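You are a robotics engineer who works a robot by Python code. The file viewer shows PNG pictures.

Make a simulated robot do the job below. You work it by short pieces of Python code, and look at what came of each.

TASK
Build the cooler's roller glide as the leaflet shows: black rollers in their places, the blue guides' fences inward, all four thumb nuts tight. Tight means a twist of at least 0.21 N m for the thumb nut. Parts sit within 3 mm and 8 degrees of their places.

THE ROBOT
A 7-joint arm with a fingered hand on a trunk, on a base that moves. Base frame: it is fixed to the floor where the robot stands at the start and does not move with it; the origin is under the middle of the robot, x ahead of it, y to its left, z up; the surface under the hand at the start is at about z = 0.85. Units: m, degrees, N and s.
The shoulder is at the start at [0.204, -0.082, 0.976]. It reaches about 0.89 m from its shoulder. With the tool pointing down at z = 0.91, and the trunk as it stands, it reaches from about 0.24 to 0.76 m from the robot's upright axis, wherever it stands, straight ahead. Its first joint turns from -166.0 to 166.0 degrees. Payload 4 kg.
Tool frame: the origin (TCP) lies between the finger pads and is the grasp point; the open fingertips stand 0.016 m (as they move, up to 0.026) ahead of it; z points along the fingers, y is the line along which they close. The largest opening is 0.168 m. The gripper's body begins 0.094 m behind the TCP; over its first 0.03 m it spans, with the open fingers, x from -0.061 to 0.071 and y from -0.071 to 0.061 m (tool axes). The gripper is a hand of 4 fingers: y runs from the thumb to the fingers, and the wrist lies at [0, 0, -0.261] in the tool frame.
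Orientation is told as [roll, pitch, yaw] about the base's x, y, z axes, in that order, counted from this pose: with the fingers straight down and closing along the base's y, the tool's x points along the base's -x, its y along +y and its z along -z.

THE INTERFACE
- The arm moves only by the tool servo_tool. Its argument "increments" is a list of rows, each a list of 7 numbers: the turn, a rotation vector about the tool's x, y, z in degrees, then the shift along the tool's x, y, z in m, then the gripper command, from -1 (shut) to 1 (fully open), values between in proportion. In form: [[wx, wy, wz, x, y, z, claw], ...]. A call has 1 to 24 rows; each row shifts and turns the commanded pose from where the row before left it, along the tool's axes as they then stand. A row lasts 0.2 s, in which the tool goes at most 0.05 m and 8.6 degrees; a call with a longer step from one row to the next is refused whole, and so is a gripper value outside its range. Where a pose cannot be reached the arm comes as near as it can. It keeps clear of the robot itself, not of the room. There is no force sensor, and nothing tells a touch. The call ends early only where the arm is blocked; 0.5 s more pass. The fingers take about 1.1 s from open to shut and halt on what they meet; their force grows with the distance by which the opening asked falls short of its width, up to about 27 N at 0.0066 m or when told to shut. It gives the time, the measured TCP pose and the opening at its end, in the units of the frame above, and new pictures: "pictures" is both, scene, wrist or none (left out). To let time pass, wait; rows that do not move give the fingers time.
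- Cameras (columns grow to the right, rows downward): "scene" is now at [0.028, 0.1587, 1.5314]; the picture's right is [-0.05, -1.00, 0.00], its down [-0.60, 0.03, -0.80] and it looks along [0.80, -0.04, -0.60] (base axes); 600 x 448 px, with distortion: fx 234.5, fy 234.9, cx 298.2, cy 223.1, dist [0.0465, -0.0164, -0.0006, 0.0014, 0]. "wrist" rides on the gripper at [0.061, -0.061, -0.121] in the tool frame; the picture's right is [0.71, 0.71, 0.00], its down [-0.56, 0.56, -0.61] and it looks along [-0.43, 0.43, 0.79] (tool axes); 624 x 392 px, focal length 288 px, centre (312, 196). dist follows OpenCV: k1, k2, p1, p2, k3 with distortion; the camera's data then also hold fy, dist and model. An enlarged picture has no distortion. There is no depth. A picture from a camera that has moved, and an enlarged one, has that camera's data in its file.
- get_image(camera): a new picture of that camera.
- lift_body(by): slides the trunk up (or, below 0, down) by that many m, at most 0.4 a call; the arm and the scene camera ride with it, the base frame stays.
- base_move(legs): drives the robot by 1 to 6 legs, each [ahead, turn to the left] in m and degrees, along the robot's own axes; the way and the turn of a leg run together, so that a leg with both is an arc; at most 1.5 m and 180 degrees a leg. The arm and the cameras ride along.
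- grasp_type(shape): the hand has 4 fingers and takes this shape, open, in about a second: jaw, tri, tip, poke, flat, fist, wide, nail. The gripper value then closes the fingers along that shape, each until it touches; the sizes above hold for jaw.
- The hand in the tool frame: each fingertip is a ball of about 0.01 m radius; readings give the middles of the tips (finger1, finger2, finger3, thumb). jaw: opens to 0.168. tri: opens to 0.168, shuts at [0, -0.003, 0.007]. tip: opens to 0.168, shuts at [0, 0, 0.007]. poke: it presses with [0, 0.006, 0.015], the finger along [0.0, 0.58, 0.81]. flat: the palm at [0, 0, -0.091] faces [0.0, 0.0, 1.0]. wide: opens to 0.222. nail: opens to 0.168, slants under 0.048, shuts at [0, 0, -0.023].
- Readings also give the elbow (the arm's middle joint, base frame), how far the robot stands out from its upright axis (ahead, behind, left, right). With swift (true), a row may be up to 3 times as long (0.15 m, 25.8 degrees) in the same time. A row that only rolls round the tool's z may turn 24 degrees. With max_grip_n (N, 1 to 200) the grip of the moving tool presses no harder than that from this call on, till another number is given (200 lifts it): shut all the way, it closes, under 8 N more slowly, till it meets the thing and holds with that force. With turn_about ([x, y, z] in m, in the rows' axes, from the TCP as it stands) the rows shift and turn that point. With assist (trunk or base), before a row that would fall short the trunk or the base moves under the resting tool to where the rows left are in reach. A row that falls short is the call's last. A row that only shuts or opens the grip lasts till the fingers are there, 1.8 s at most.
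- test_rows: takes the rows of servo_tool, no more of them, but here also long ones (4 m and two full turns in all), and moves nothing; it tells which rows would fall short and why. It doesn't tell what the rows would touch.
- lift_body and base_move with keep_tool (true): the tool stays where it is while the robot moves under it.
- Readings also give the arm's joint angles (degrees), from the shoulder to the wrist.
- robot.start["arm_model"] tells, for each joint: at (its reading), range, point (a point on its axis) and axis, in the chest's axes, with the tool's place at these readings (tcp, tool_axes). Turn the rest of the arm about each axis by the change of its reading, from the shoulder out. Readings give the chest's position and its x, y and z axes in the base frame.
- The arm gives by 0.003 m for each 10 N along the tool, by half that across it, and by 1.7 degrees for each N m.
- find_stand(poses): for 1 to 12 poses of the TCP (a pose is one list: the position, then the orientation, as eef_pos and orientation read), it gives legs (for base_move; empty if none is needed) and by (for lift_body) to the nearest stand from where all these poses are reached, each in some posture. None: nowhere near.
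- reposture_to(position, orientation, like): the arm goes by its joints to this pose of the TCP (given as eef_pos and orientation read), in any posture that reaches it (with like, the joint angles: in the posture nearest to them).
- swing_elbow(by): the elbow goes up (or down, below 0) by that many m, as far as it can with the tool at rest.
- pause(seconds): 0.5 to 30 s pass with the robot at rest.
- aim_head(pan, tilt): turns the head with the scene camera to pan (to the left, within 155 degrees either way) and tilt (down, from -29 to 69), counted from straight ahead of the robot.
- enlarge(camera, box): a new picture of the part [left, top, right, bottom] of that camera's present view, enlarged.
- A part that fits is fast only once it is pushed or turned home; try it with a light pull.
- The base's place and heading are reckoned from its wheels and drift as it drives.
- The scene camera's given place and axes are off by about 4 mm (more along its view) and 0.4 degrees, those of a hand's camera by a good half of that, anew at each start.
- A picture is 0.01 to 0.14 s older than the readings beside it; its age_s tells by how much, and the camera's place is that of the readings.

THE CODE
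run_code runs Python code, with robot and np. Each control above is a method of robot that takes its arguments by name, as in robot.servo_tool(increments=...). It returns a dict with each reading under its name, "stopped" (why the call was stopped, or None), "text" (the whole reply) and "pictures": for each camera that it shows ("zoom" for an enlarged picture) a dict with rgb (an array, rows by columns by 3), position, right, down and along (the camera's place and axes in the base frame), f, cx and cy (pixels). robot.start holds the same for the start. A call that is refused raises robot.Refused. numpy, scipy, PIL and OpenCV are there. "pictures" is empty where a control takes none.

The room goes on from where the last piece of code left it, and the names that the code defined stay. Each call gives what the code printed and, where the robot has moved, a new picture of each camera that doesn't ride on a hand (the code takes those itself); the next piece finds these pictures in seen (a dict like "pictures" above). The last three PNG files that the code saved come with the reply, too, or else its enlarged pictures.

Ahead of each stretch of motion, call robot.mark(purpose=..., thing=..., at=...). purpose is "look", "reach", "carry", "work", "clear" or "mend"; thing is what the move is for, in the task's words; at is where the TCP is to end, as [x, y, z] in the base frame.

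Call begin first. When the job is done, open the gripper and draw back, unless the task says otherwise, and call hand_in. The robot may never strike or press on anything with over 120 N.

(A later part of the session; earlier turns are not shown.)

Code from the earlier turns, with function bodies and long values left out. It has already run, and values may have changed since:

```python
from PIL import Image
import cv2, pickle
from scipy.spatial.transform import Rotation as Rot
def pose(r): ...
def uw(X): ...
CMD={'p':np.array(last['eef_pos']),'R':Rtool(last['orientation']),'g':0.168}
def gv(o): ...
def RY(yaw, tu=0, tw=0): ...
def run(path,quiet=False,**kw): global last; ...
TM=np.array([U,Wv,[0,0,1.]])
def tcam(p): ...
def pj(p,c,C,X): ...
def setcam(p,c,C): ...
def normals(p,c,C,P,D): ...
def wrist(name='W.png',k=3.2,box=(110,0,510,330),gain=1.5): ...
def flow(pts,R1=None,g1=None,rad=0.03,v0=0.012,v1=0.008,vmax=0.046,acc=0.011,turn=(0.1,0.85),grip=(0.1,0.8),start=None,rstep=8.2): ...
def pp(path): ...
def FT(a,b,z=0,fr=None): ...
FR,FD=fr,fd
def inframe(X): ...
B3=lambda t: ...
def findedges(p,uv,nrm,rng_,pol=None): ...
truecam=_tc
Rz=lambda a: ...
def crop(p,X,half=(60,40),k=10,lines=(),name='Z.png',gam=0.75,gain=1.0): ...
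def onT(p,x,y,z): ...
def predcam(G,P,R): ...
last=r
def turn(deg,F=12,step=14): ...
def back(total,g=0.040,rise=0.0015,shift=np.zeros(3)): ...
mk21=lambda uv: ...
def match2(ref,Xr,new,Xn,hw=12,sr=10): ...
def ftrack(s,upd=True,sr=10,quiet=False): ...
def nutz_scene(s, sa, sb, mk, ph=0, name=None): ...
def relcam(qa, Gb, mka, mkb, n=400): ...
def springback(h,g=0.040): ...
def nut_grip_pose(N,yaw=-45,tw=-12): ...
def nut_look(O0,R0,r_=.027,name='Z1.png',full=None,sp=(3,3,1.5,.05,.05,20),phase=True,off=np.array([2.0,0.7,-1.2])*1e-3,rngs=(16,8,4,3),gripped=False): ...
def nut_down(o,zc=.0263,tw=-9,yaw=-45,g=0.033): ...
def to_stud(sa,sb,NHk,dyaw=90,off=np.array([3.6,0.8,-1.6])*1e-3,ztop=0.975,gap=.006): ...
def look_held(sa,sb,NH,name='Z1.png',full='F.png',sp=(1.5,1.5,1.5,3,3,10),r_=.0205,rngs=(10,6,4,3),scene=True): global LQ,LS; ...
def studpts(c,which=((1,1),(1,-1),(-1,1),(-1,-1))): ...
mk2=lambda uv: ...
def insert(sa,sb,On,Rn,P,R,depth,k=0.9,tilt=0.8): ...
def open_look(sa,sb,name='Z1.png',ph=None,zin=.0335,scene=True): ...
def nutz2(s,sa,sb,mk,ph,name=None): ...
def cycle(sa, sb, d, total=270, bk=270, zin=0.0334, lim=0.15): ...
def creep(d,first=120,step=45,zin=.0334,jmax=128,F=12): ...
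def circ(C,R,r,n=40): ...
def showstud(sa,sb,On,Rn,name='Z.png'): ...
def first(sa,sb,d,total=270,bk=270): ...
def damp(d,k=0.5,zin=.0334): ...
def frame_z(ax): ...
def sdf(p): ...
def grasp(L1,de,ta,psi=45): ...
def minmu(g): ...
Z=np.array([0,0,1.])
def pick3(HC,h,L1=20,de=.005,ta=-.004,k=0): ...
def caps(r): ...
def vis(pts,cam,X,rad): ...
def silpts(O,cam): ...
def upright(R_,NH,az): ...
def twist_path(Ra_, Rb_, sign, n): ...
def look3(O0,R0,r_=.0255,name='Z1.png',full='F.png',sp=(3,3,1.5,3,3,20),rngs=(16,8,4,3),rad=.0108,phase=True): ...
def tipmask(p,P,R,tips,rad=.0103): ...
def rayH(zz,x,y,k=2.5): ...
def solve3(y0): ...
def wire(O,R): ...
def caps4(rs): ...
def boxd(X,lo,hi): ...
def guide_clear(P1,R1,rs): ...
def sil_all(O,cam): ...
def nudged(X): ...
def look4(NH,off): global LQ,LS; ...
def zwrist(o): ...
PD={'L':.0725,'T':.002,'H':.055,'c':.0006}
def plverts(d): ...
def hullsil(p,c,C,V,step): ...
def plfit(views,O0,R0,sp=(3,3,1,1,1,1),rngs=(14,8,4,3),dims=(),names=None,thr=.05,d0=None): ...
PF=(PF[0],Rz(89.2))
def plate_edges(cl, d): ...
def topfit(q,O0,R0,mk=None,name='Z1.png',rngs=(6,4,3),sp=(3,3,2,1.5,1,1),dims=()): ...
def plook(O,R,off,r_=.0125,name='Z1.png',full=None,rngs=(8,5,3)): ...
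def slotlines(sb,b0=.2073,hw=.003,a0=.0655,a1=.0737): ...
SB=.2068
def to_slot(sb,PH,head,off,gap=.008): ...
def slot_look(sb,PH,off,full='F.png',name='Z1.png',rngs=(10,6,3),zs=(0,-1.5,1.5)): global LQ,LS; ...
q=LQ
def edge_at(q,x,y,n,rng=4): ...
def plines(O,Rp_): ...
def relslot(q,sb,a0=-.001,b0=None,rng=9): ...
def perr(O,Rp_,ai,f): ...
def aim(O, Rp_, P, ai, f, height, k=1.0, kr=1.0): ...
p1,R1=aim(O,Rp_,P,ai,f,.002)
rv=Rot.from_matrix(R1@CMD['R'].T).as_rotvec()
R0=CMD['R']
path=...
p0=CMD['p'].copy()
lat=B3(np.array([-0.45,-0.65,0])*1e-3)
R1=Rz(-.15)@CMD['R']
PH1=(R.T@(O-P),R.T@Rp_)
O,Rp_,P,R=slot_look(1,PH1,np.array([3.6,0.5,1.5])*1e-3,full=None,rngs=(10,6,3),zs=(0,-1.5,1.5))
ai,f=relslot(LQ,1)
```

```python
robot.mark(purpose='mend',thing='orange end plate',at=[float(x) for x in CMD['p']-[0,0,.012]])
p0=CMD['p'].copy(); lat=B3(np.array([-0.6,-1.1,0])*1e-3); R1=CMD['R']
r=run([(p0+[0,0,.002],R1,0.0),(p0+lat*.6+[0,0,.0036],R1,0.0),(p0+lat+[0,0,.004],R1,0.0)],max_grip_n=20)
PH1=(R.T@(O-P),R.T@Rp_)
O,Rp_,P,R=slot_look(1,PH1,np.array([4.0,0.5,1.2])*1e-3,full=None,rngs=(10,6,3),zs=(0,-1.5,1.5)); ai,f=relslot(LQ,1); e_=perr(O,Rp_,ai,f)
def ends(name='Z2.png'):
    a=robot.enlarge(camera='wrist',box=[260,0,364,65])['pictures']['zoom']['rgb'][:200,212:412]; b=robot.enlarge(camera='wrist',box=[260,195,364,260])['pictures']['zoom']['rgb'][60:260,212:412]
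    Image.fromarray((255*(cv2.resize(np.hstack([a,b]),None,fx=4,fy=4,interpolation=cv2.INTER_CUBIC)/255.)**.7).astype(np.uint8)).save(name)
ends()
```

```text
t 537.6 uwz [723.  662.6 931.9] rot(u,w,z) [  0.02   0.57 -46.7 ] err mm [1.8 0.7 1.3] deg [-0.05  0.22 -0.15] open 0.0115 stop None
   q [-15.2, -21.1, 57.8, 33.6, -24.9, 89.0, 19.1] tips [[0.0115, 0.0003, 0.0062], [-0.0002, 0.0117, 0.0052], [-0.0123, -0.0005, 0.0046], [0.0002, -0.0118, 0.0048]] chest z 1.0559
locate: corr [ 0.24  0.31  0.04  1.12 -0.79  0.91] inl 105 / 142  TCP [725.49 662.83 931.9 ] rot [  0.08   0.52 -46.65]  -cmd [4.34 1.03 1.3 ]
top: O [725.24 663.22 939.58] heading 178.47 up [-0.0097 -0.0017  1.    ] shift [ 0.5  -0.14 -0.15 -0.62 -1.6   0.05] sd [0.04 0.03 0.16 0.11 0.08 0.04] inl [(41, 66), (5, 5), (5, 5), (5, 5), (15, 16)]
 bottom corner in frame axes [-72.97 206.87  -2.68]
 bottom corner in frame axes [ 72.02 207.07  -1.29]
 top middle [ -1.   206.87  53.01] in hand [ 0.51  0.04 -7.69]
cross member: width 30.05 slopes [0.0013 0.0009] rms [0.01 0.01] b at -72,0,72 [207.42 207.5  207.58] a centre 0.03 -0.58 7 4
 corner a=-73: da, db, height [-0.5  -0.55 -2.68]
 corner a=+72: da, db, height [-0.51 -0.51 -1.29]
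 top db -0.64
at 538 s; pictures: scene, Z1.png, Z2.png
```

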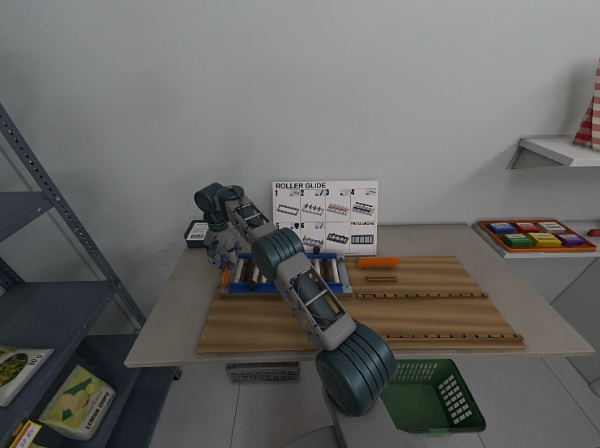

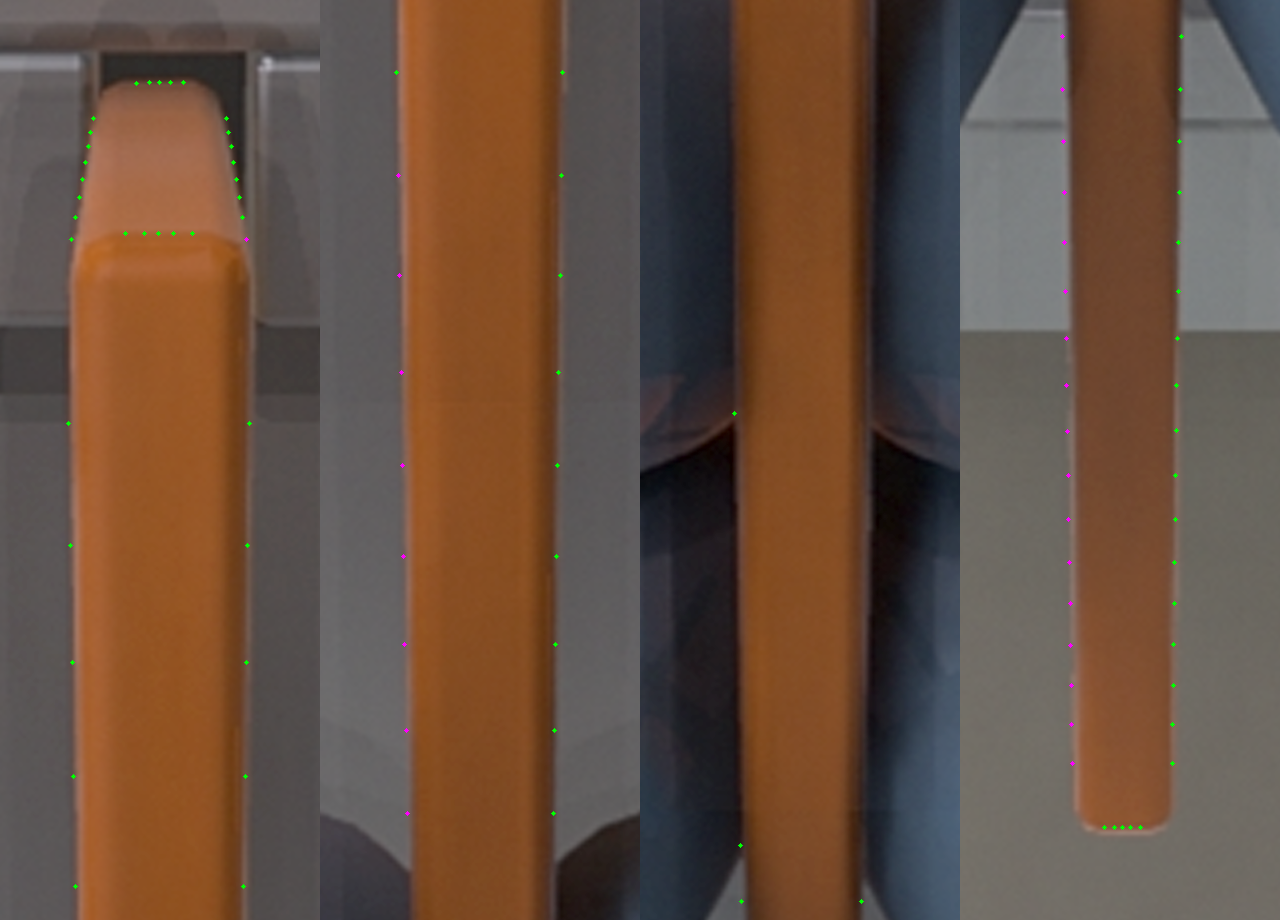

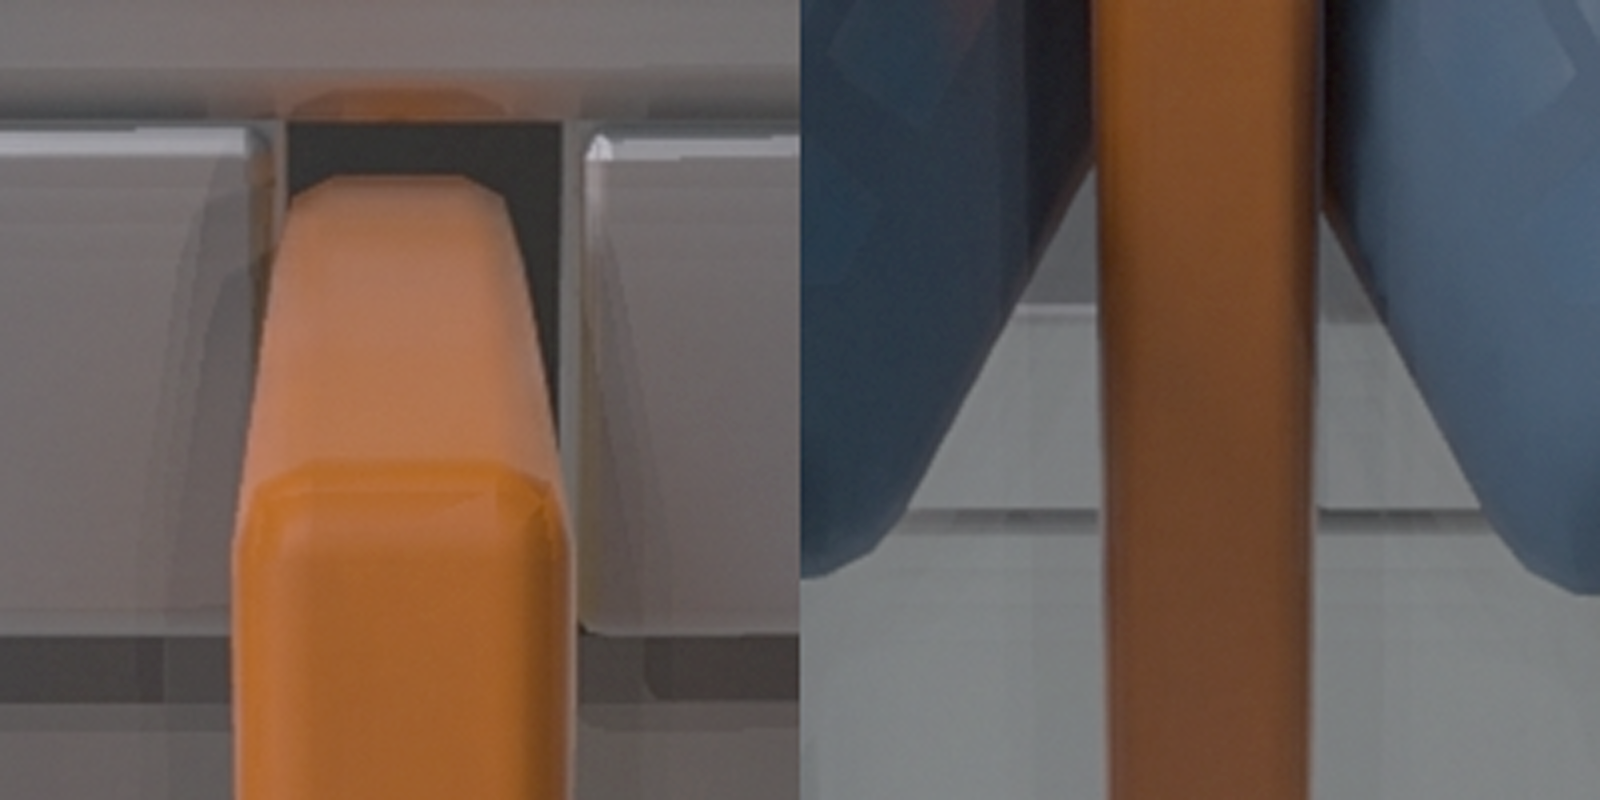

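```python
p0=CMD['p'].copy(); lat=B3(np.array([0,0.5,0])*1e-3); R1=CMD['R']
r=run([(p0+lat-[0,0,z_],R1,0.0) for z_ in (.0004,.0015,.003,.0045)],max_grip_n=20)
PH1=(R.T@(O-P),R.T@Rp_)
O,Rp_,P,R=slot_look(1,PH1,np.array([4.0,0.8,1.3])*1e-3,full=None,rngs=(10,6,3),zs=(0,-1.5,1.5)); ai,f=relslot(LQ,1); e_=perr(O,Rp_,ai,f); ends()
```

```text
t 538.9 uwz [723.1 662.4 927.5] rot(u,w,z) [  0.02   0.57 -46.7 ] err mm [1.9 0.1 1.4] deg [-0.05  0.22 -0.15] open 0.0118 stop None
   q [-13.9, -22.7, 59.1, 32.3, -25.4, 89.0, 19.9] tips [[0.0115, 0.0003, 0.0062], [-0.0002, 0.0117, 0.0052], [-0.0123, -0.0005, 0.0046], [0.0002, -0.0118, 0.0048]] chest z 1.056
locate: corr [ 0.59 -0.17 -0.9   0.95 -0.02  0.7 ] inl 100 / 138  TCP [725.75 663.11 926.49] rot [  0.07   0.56 -46.66]  -cmd [4.6  0.8  0.39]
top: O [725.32 663.57 935.29] heading 178.51 up [0.0042 0.0129 0.9999] shift [-0.18  0.08  1.11  0.84 -0.72  0.05] sd [0.04 0.03 0.15 0.14 0.08 0.04] inl [(28, 65), (5, 5), (5, 5), (5, 5), (7, 14)]
 bottom corner in frame axes [-73.64 206.37  -6.01]
 bottom corner in frame axes [ 71.36 206.65  -6.56]
 top middle [ -0.93 207.22  48.71] in hand [ 0.7  -0.04 -8.79]
cross member: width 30.0 slopes [0.0013 0.0005] rms [0.02 0.02] b at -72,0,72 [207.29 207.35 207.42] a centre 0.1 -0.8 7 4
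 corner a=-74: da, db, height [-1.24 -0.92 -6.01]
 corner a=+71: da, db, height [-1.24 -0.76 -6.56]
 top db -0.13
at 539 s; pictures: scene, Z1.png, Z2.png
```

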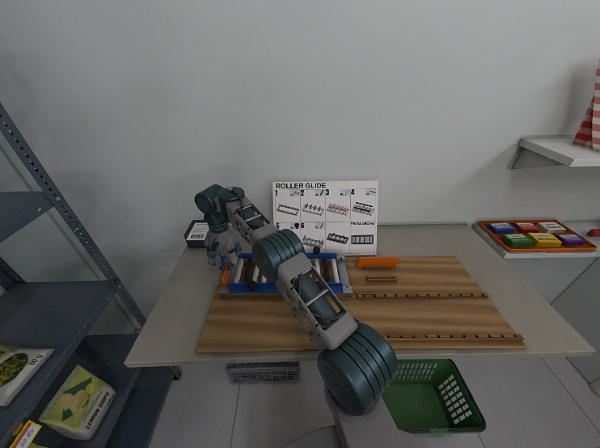

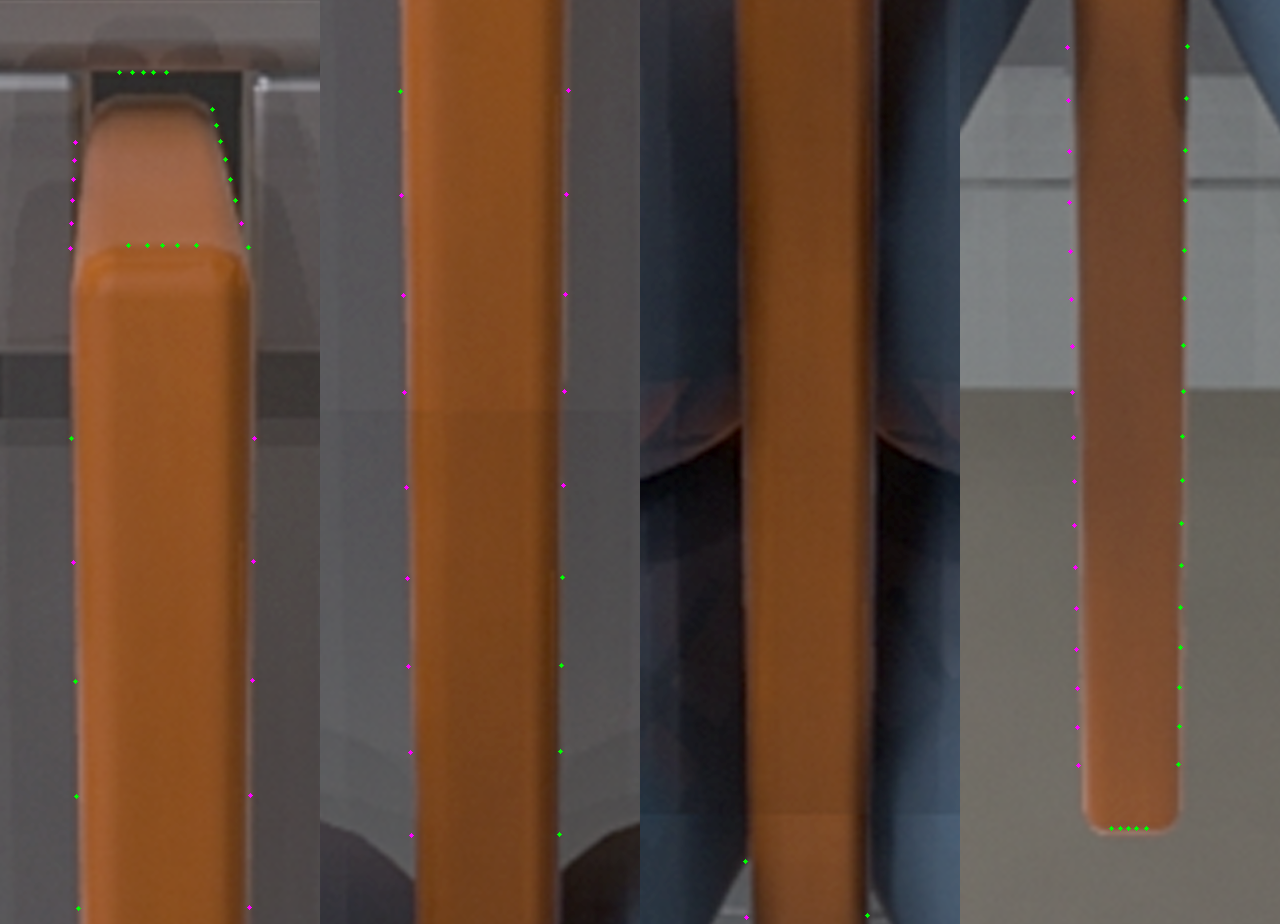

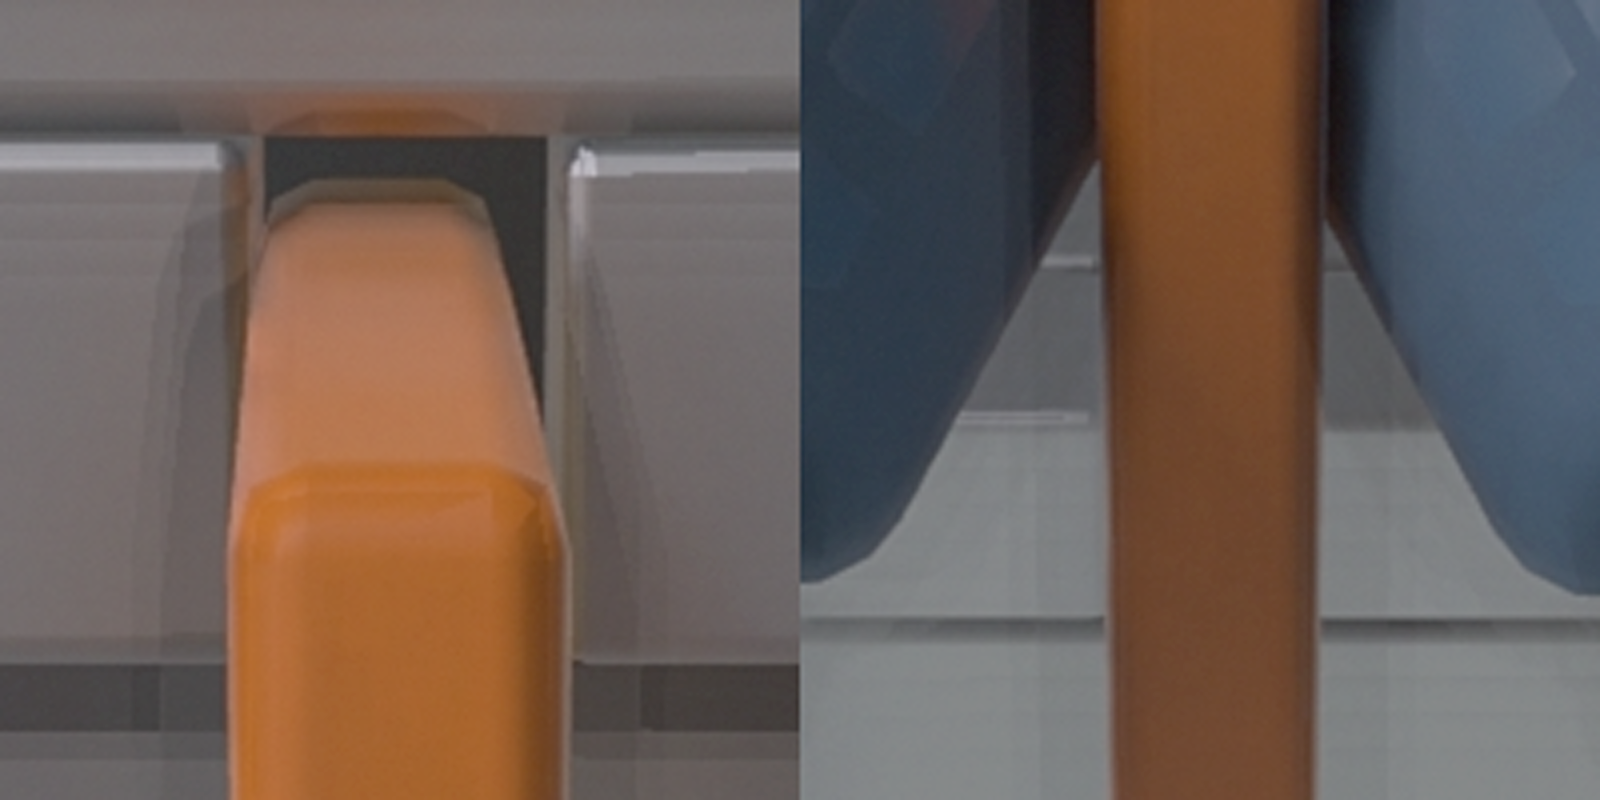

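```python
robot.mark(purpose='carry',thing='orange end plate',at=[float(x) for x in CMD['p']-[0,0,.011]])
p0=CMD['p'].copy(); lat=B3(np.array([0,0.25,0])*1e-3); R1=CMD['R']
r=run([(p0+lat-[0,0,z_],R1,0.0) for z_ in (.0015,.0045,.0075,.0098,.0112,.012)],max_grip_n=20)
def slot_top(sb,PH,off):
    # as slot_look, without the bottom edge, which lies hidden in the slot
    global plate_edges
    pe=plate_edges
    def pe2(cl,d):
        A,D,t=pe(cl,d); k=(t!=3)&~((t==4)&(A[:,2]<-.032)); return A[k],D[k],t[k]
    plate_edges=pe2
    try: return slot_look(sb,PH,off,full=None,rngs=(6,4,3))
    finally: plate_edges=pe
O,Rp_,P,R=slot_top(1,PH1,np.array([4.2,0.8,1.5])*1e-3); ends()
sl=nudged(FT(0,.207,0.02)); Image.fromarray(cv2.resize(sl['rgb'][100:400,150:480],None,fx=4,fy=4,interpolation=cv2.INTER_CUBIC)).save('Z3.png')
```

```text
t 540.6 uwz [723.4 663.6 916.5] rot(u,w,z) [  0.02   0.57 -46.7 ] err mm [2.2 1.1 2.4] deg [-0.05  0.22 -0.15] open 0.0117 stop None
   q [-10.8, -26.5, 61.5, 29.8, -26.5, 89.0, 21.7] tips [[0.0115, 0.0003, 0.0062], [-0.0002, 0.0117, 0.0052], [-0.0123, -0.0005, 0.0046], [0.0002, -0.0118, 0.0048]] chest z 1.056
locate: corr [-0.03 -0.45  0.03 -0.07 -0.62  0.55] inl 91 / 130  TCP [725.4  662.95 915.67] rot [  0.01   0.53 -46.67]  -cmd [4.25 0.39 1.58]
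top: O [725.6  663.36 921.81] heading 178.58 up [-0.0194 -0.0028  0.9998] shift [ 0.45  0.01 -1.55 -0.15  0.56  0.12] sd [0.09 0.03 0.52 0.21 0.37 0.04] inl [(43, 67), (5, 5), (5, 5), (0, 0), (8, 10)]
 bottom corner in frame axes [-72.07 206.97 -21.15]
 bottom corner in frame axes [ 72.9  207.43 -18.35]
 top middle [ -0.64 207.01  35.24] in hand [ 0.2   0.39 -6.14]
(-0.088, 0.217, 0) [-0.74  1.96] 0.97
at 541 s; pictures: scene, Z1.png, Z2.png, Z3.png
```

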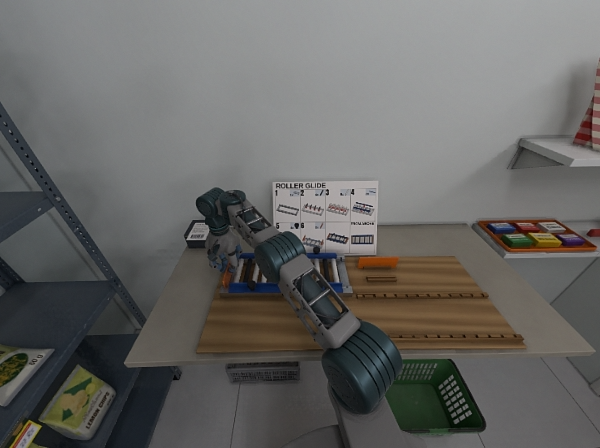

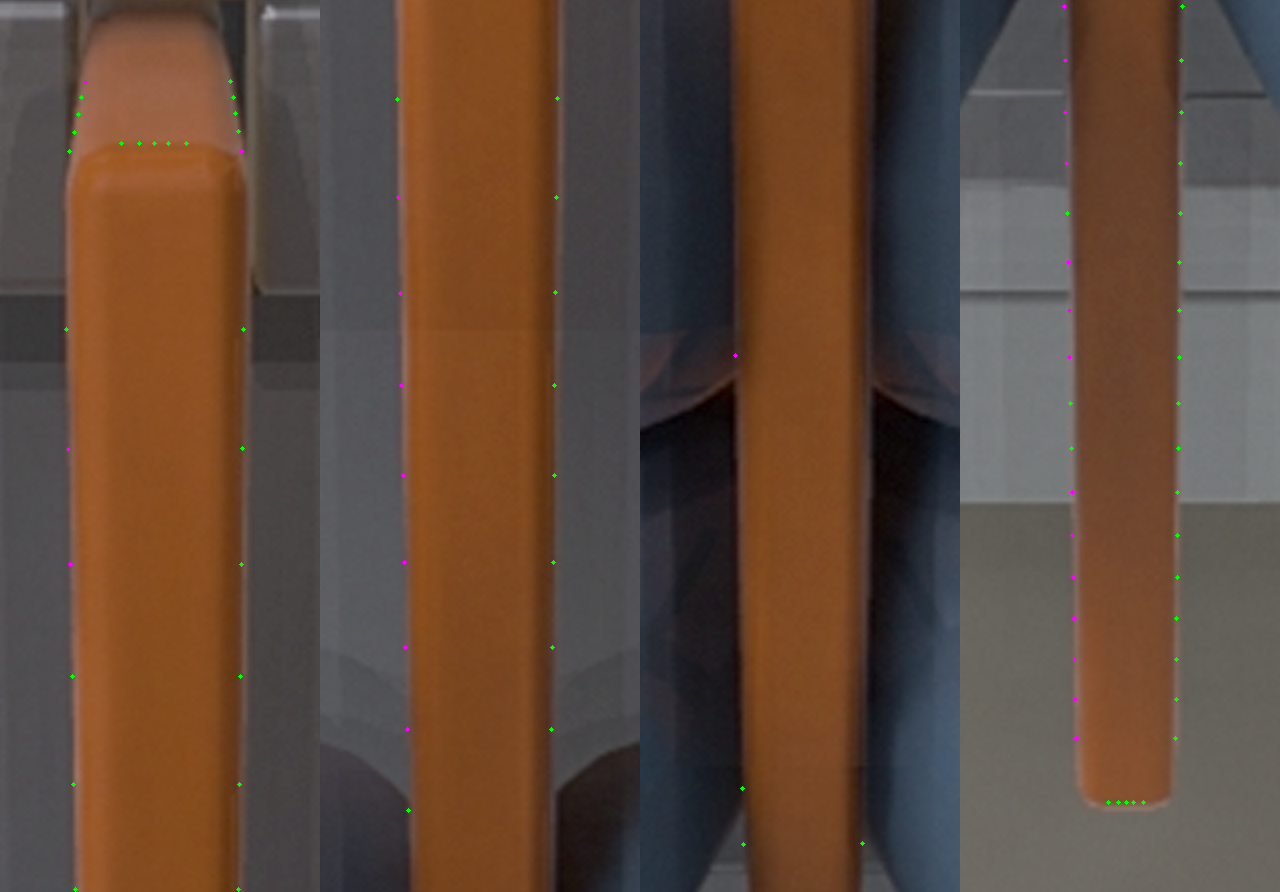

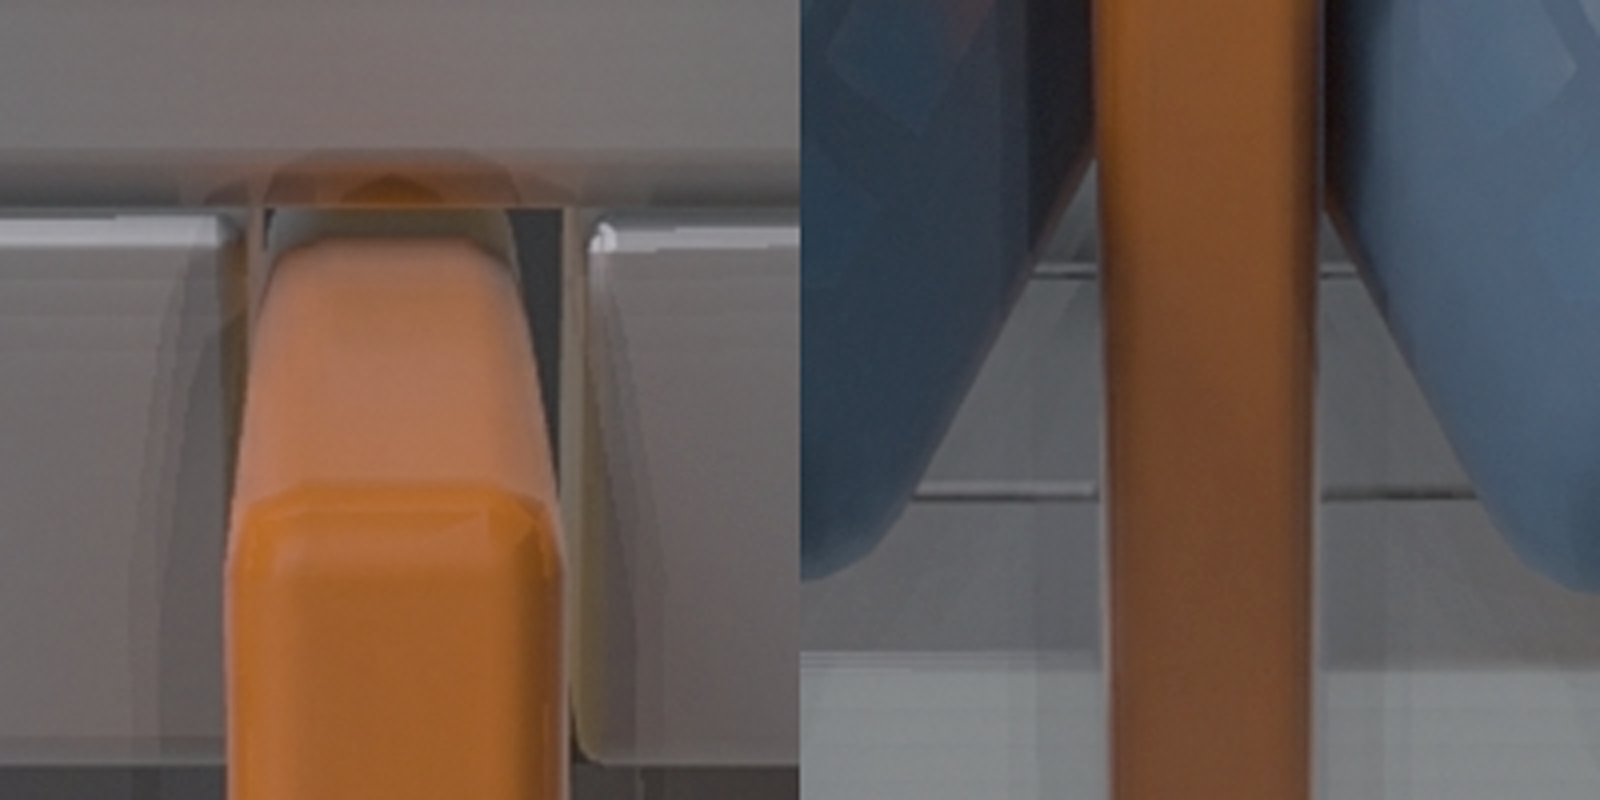

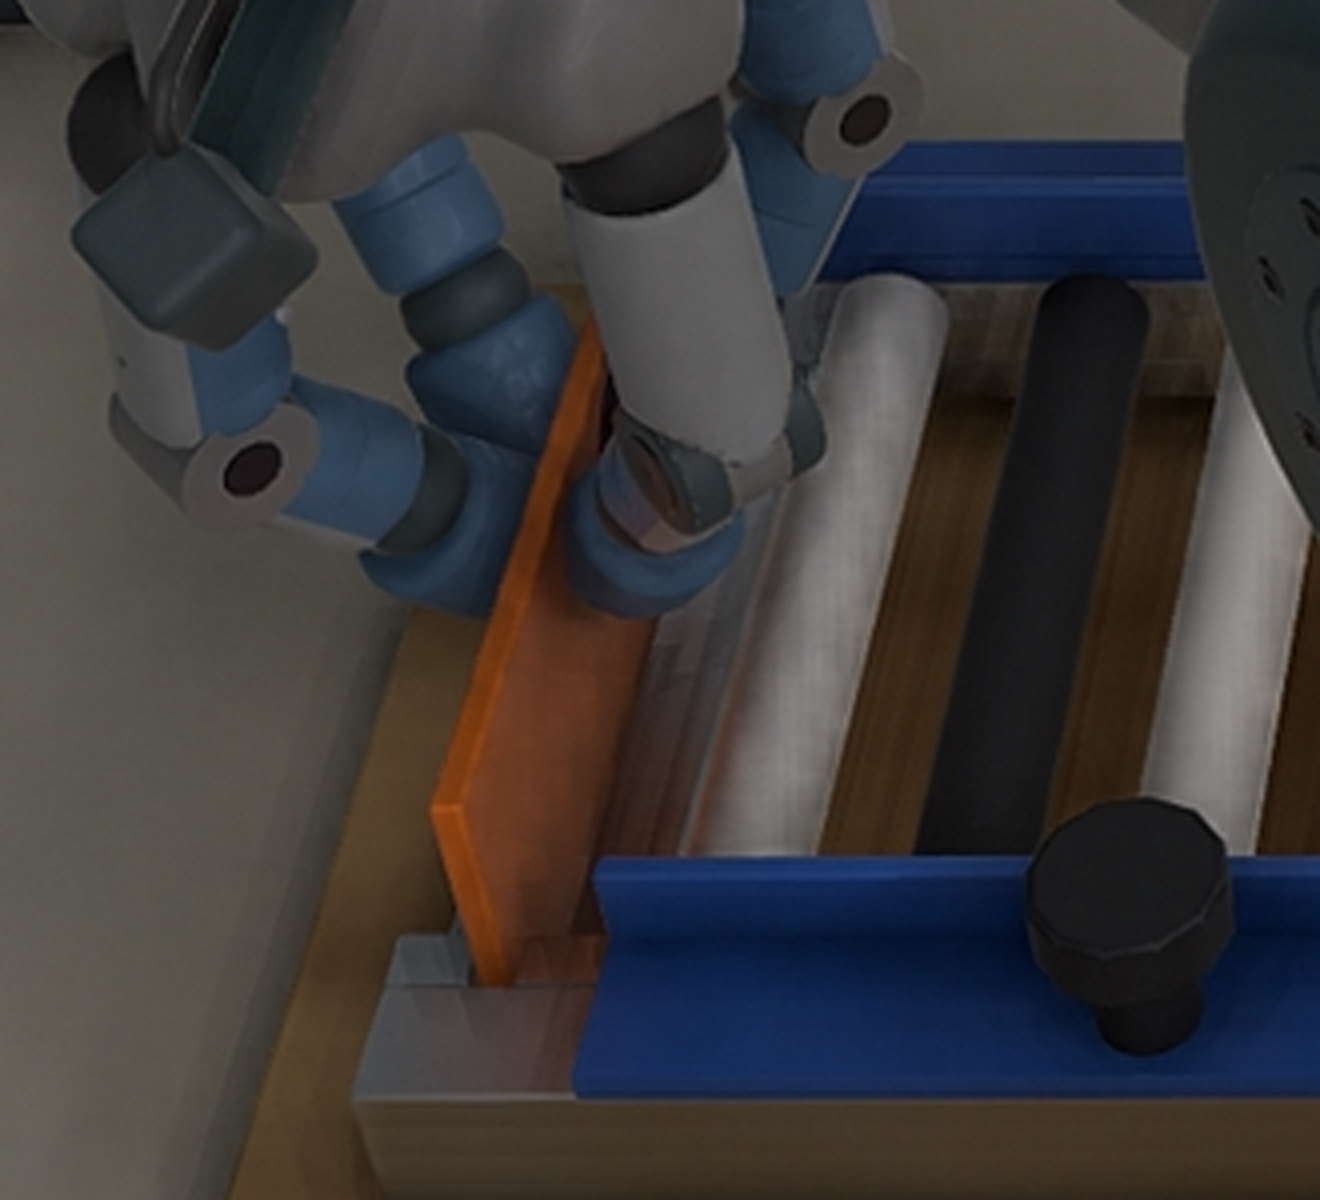

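```python
robot.mark(purpose='work',thing='orange end plate',at=[float(x) for x in CMD['p']-[0,0,.003]])
pS=CMD['p'].copy()
r=run([(pS-[0,0,z_],CMD['R'],0.0) for z_ in (.0012,.0025,.0035)],max_grip_n=20)
PHs=(PH1[0],PH1[1])
O,Rp_,P,R=slot_top(1,PHs,np.array([4.2,0.5,4.0])*1e-3); ends()
def near_top(sb,name='Z3.png'):
    s=nudged(FT(0,sb*.207,0.02)); O_=FT(-.001,sb*SB,.0374); R_=Rz(np.degrees(FR[2]))
    crop(s,FT(-.073,sb*SB,.018),half=(45,50),k=10,lines=plines(O_,R_)[:2]+slotlines(sb,b0=SB),name=name); return s
sl=near_top(1)
```

```text
t 541.7 uwz [723.3 663.4 916.3] rot(u,w,z) [  0.23   0.49 -46.8 ] err mm [2.2 0.9 5.7] deg [ 0.16  0.14 -0.25] open 0.0116 stop None
   q [-10.2, -27.2, 61.9, 29.3, -26.7, 89.0, 22.1] tips [[0.0115, 0.0003, 0.0062], [-0.0002, 0.0117, 0.0052], [-0.0123, -0.0005, 0.0046], [0.0002, -0.0118, 0.0048]] chest z 1.0552
locate: corr [-0.14 -0.42 -0.24  0.23 -0.76  2.23] inl 91 / 130  TCP [725.31 662.85 915.92] rot [  0.24   0.44 -46.67]  -cmd [4.16 0.3  5.33]
top: O [725.58 663.36 922.08] heading 178.67 up [-0.0206 -0.0079  0.9998] shift [ 0.53  0.14 -1.53 -0.21  0.55  0.23] sd [0.1  0.03 0.54 0.22 0.38 0.04] inl [(43, 67), (5, 5), (5, 5), (0, 0), (7, 10)]
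 bottom corner in frame axes [-72.02 207.13 -20.97]
 bottom corner in frame axes [ 72.95 207.83 -18.  ]
 top middle [ -0.66 207.01  35.5 ] in hand [ 0.23  0.53 -6.15]
(-0.088, 0.217, 0) [-0.64  1.3 ] 0.97
at 542 s; pictures: scene, Z1.png, Z2.png, Z3.png
```

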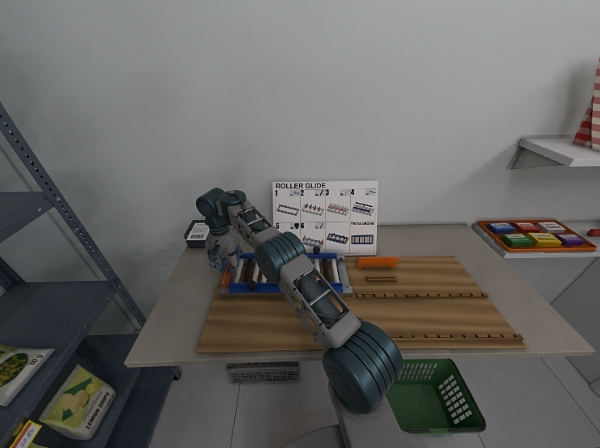

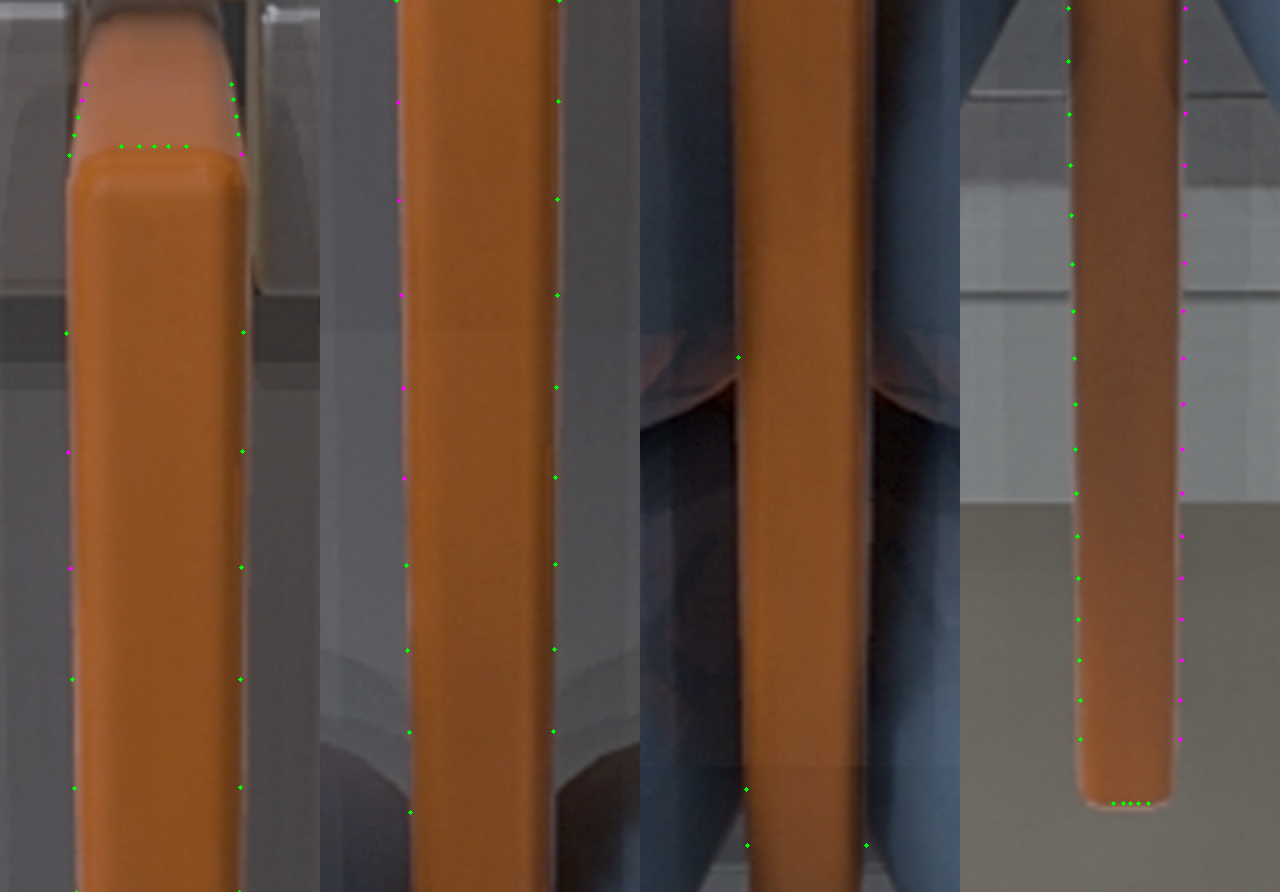

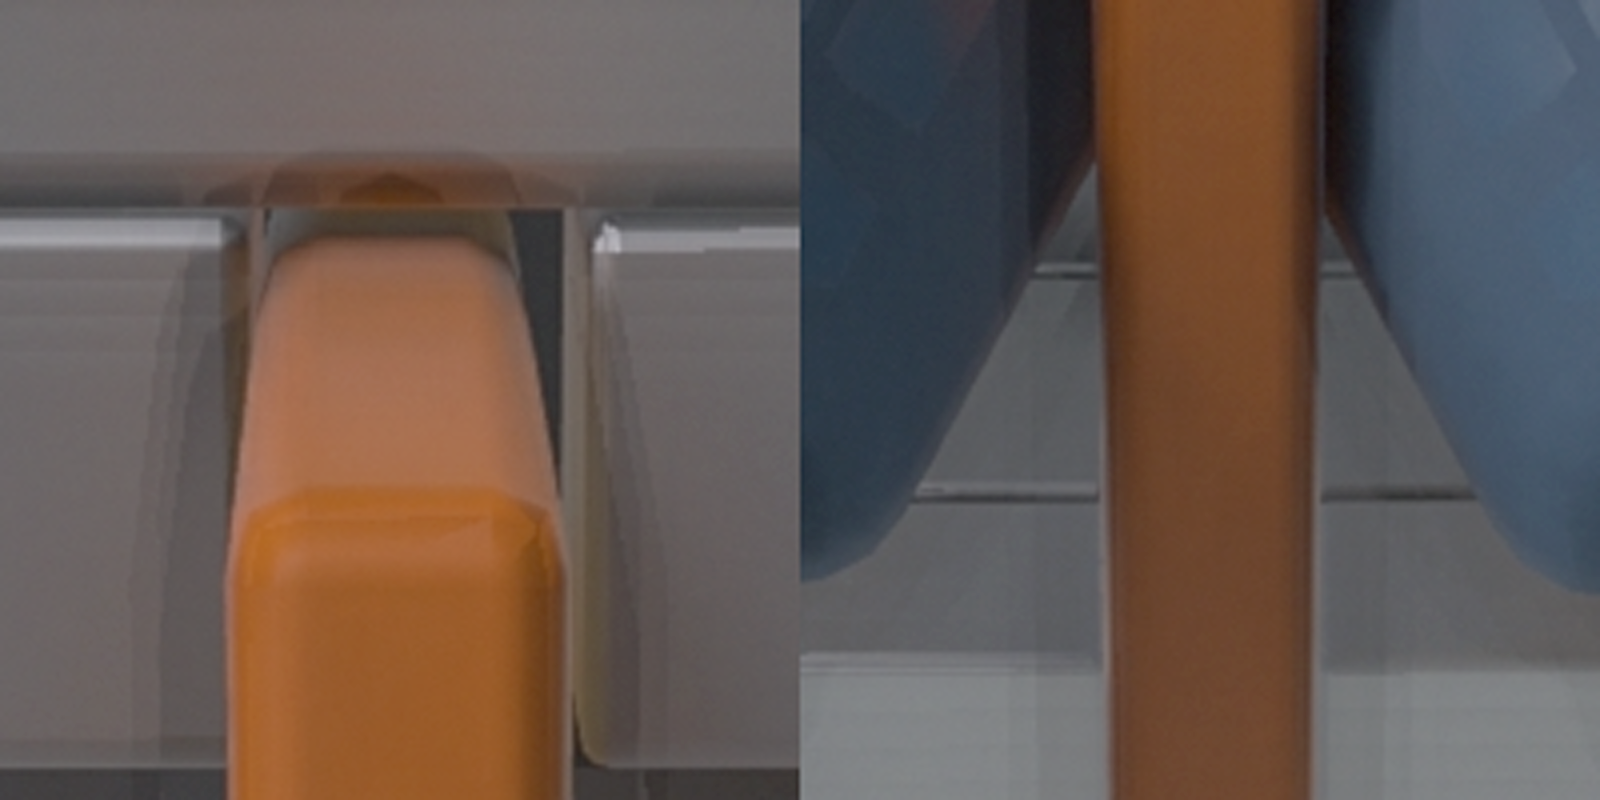

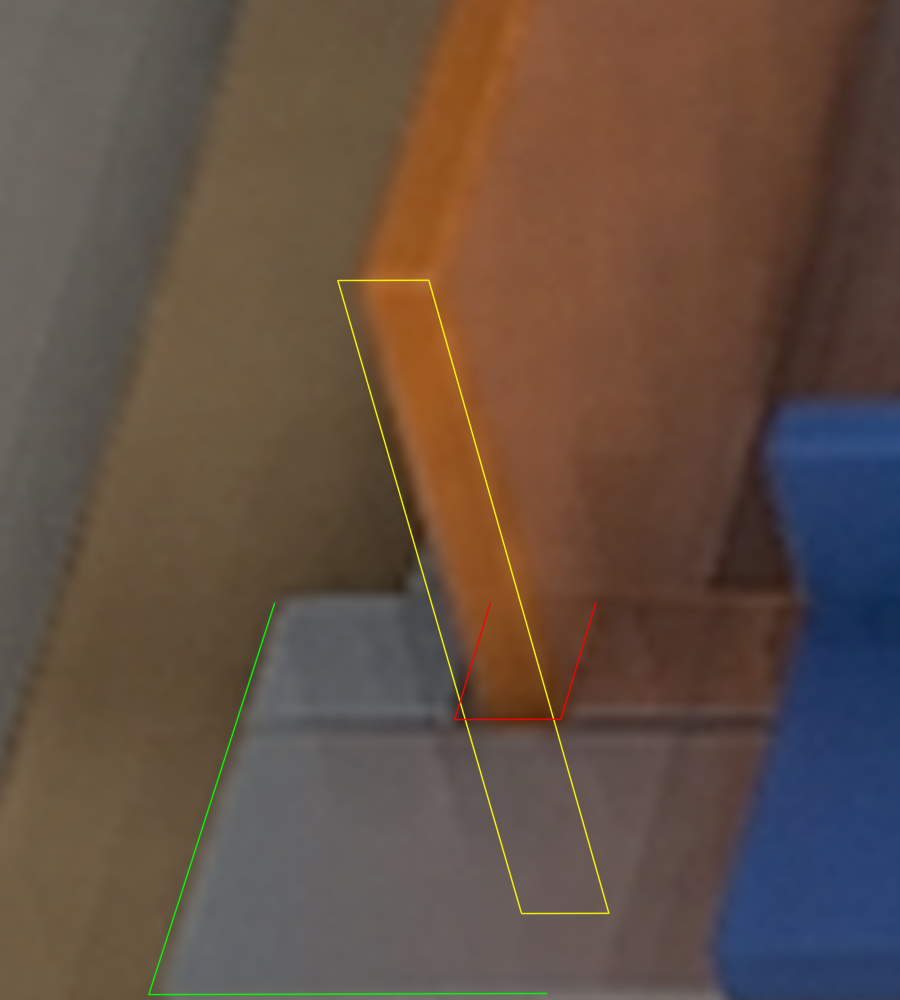

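```python
robot.mark(purpose='clear',thing='orange end plate',at=[float(x) for x in pS+[0,0,.05]])
r=run([(pS-[0,0,.001],CMD['R'],0.0),(pS+[0,0,.0003],CMD['R'],0.0),(pS+[0,0,.0003],CMD['R'],0.026)]+[(pS+[0,0,z_],CMD['R'],0.026) for z_ in (.004,.012,.024)],quiet=True,max_grip_n=20)
OFFP=np.array([-0.5,0.4,0.7])*1e-3
Pg=PF[0]+Z*(-.013+.0063); Rg=RY(224.6)
robot.mark(purpose='reach',thing='orange end plate',at=[float(x) for x in B3(Pg)])
hov=B3(Pg+Z*.030-OFFP); a=CMD['p'].copy(); a[2]=.972; b=hov.copy(); b[2]=.972
path=flow([a,b,hov],Rg,0.026,rad=0.02,v0=0.012,v1=0.008,turn=(0.1,0.85)); pp(path)
r=run(path)
G=wrist('F.png',box=(0,0,624,330),gain=1.2); Rr=TM@pose(last)[1]; P=TM@CMD['p']+OFFP; q=setcam(G,*truecam(predcam(G,P,Rr)))
print([np.round(pj(q,*tcam(q),PF[0]+PF[1]@np.array([s_*PD['L'],0,0]))) for s_ in (1,-1)])
```

```text
18 rows
[[721. 722. 723. 726. 728. 731. 734. 736. 739. 741. 744. 747. 749. 751. 753. 753. 754. 754.]
 [663. 655. 623. 582. 538. 494. 450. 406. 362. 318. 275. 231. 189. 155. 127. 114. 113. 113.]
 [950. 969. 972. 972. 972. 972. 972. 972. 972. 972. 972. 972. 972. 972. 971. 957. 944. 937.]]
t 548.0 uwz [751.6 113.1 938.6] rot(u,w,z) [   0.07    0.21 -135.8 ] err mm [-1.9 -0.3  1.3] deg [ 0.07  0.21 -0.4 ] open 0.0261 stop None
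   q [-2.9, 26.7, 31.2, 78.4, 0.0, 70.6, 23.1] tips [[0.0223, 0.0004, 0.007], [-0.0007, 0.023, 0.007], [-0.0228, -0.0009, 0.0075], [0.0, -0.0242, 0.0075]] chest z 1.0543
[array([996.,  36.]), array([996., 783.])]
at 548 s; pictures: scene, F.png
```

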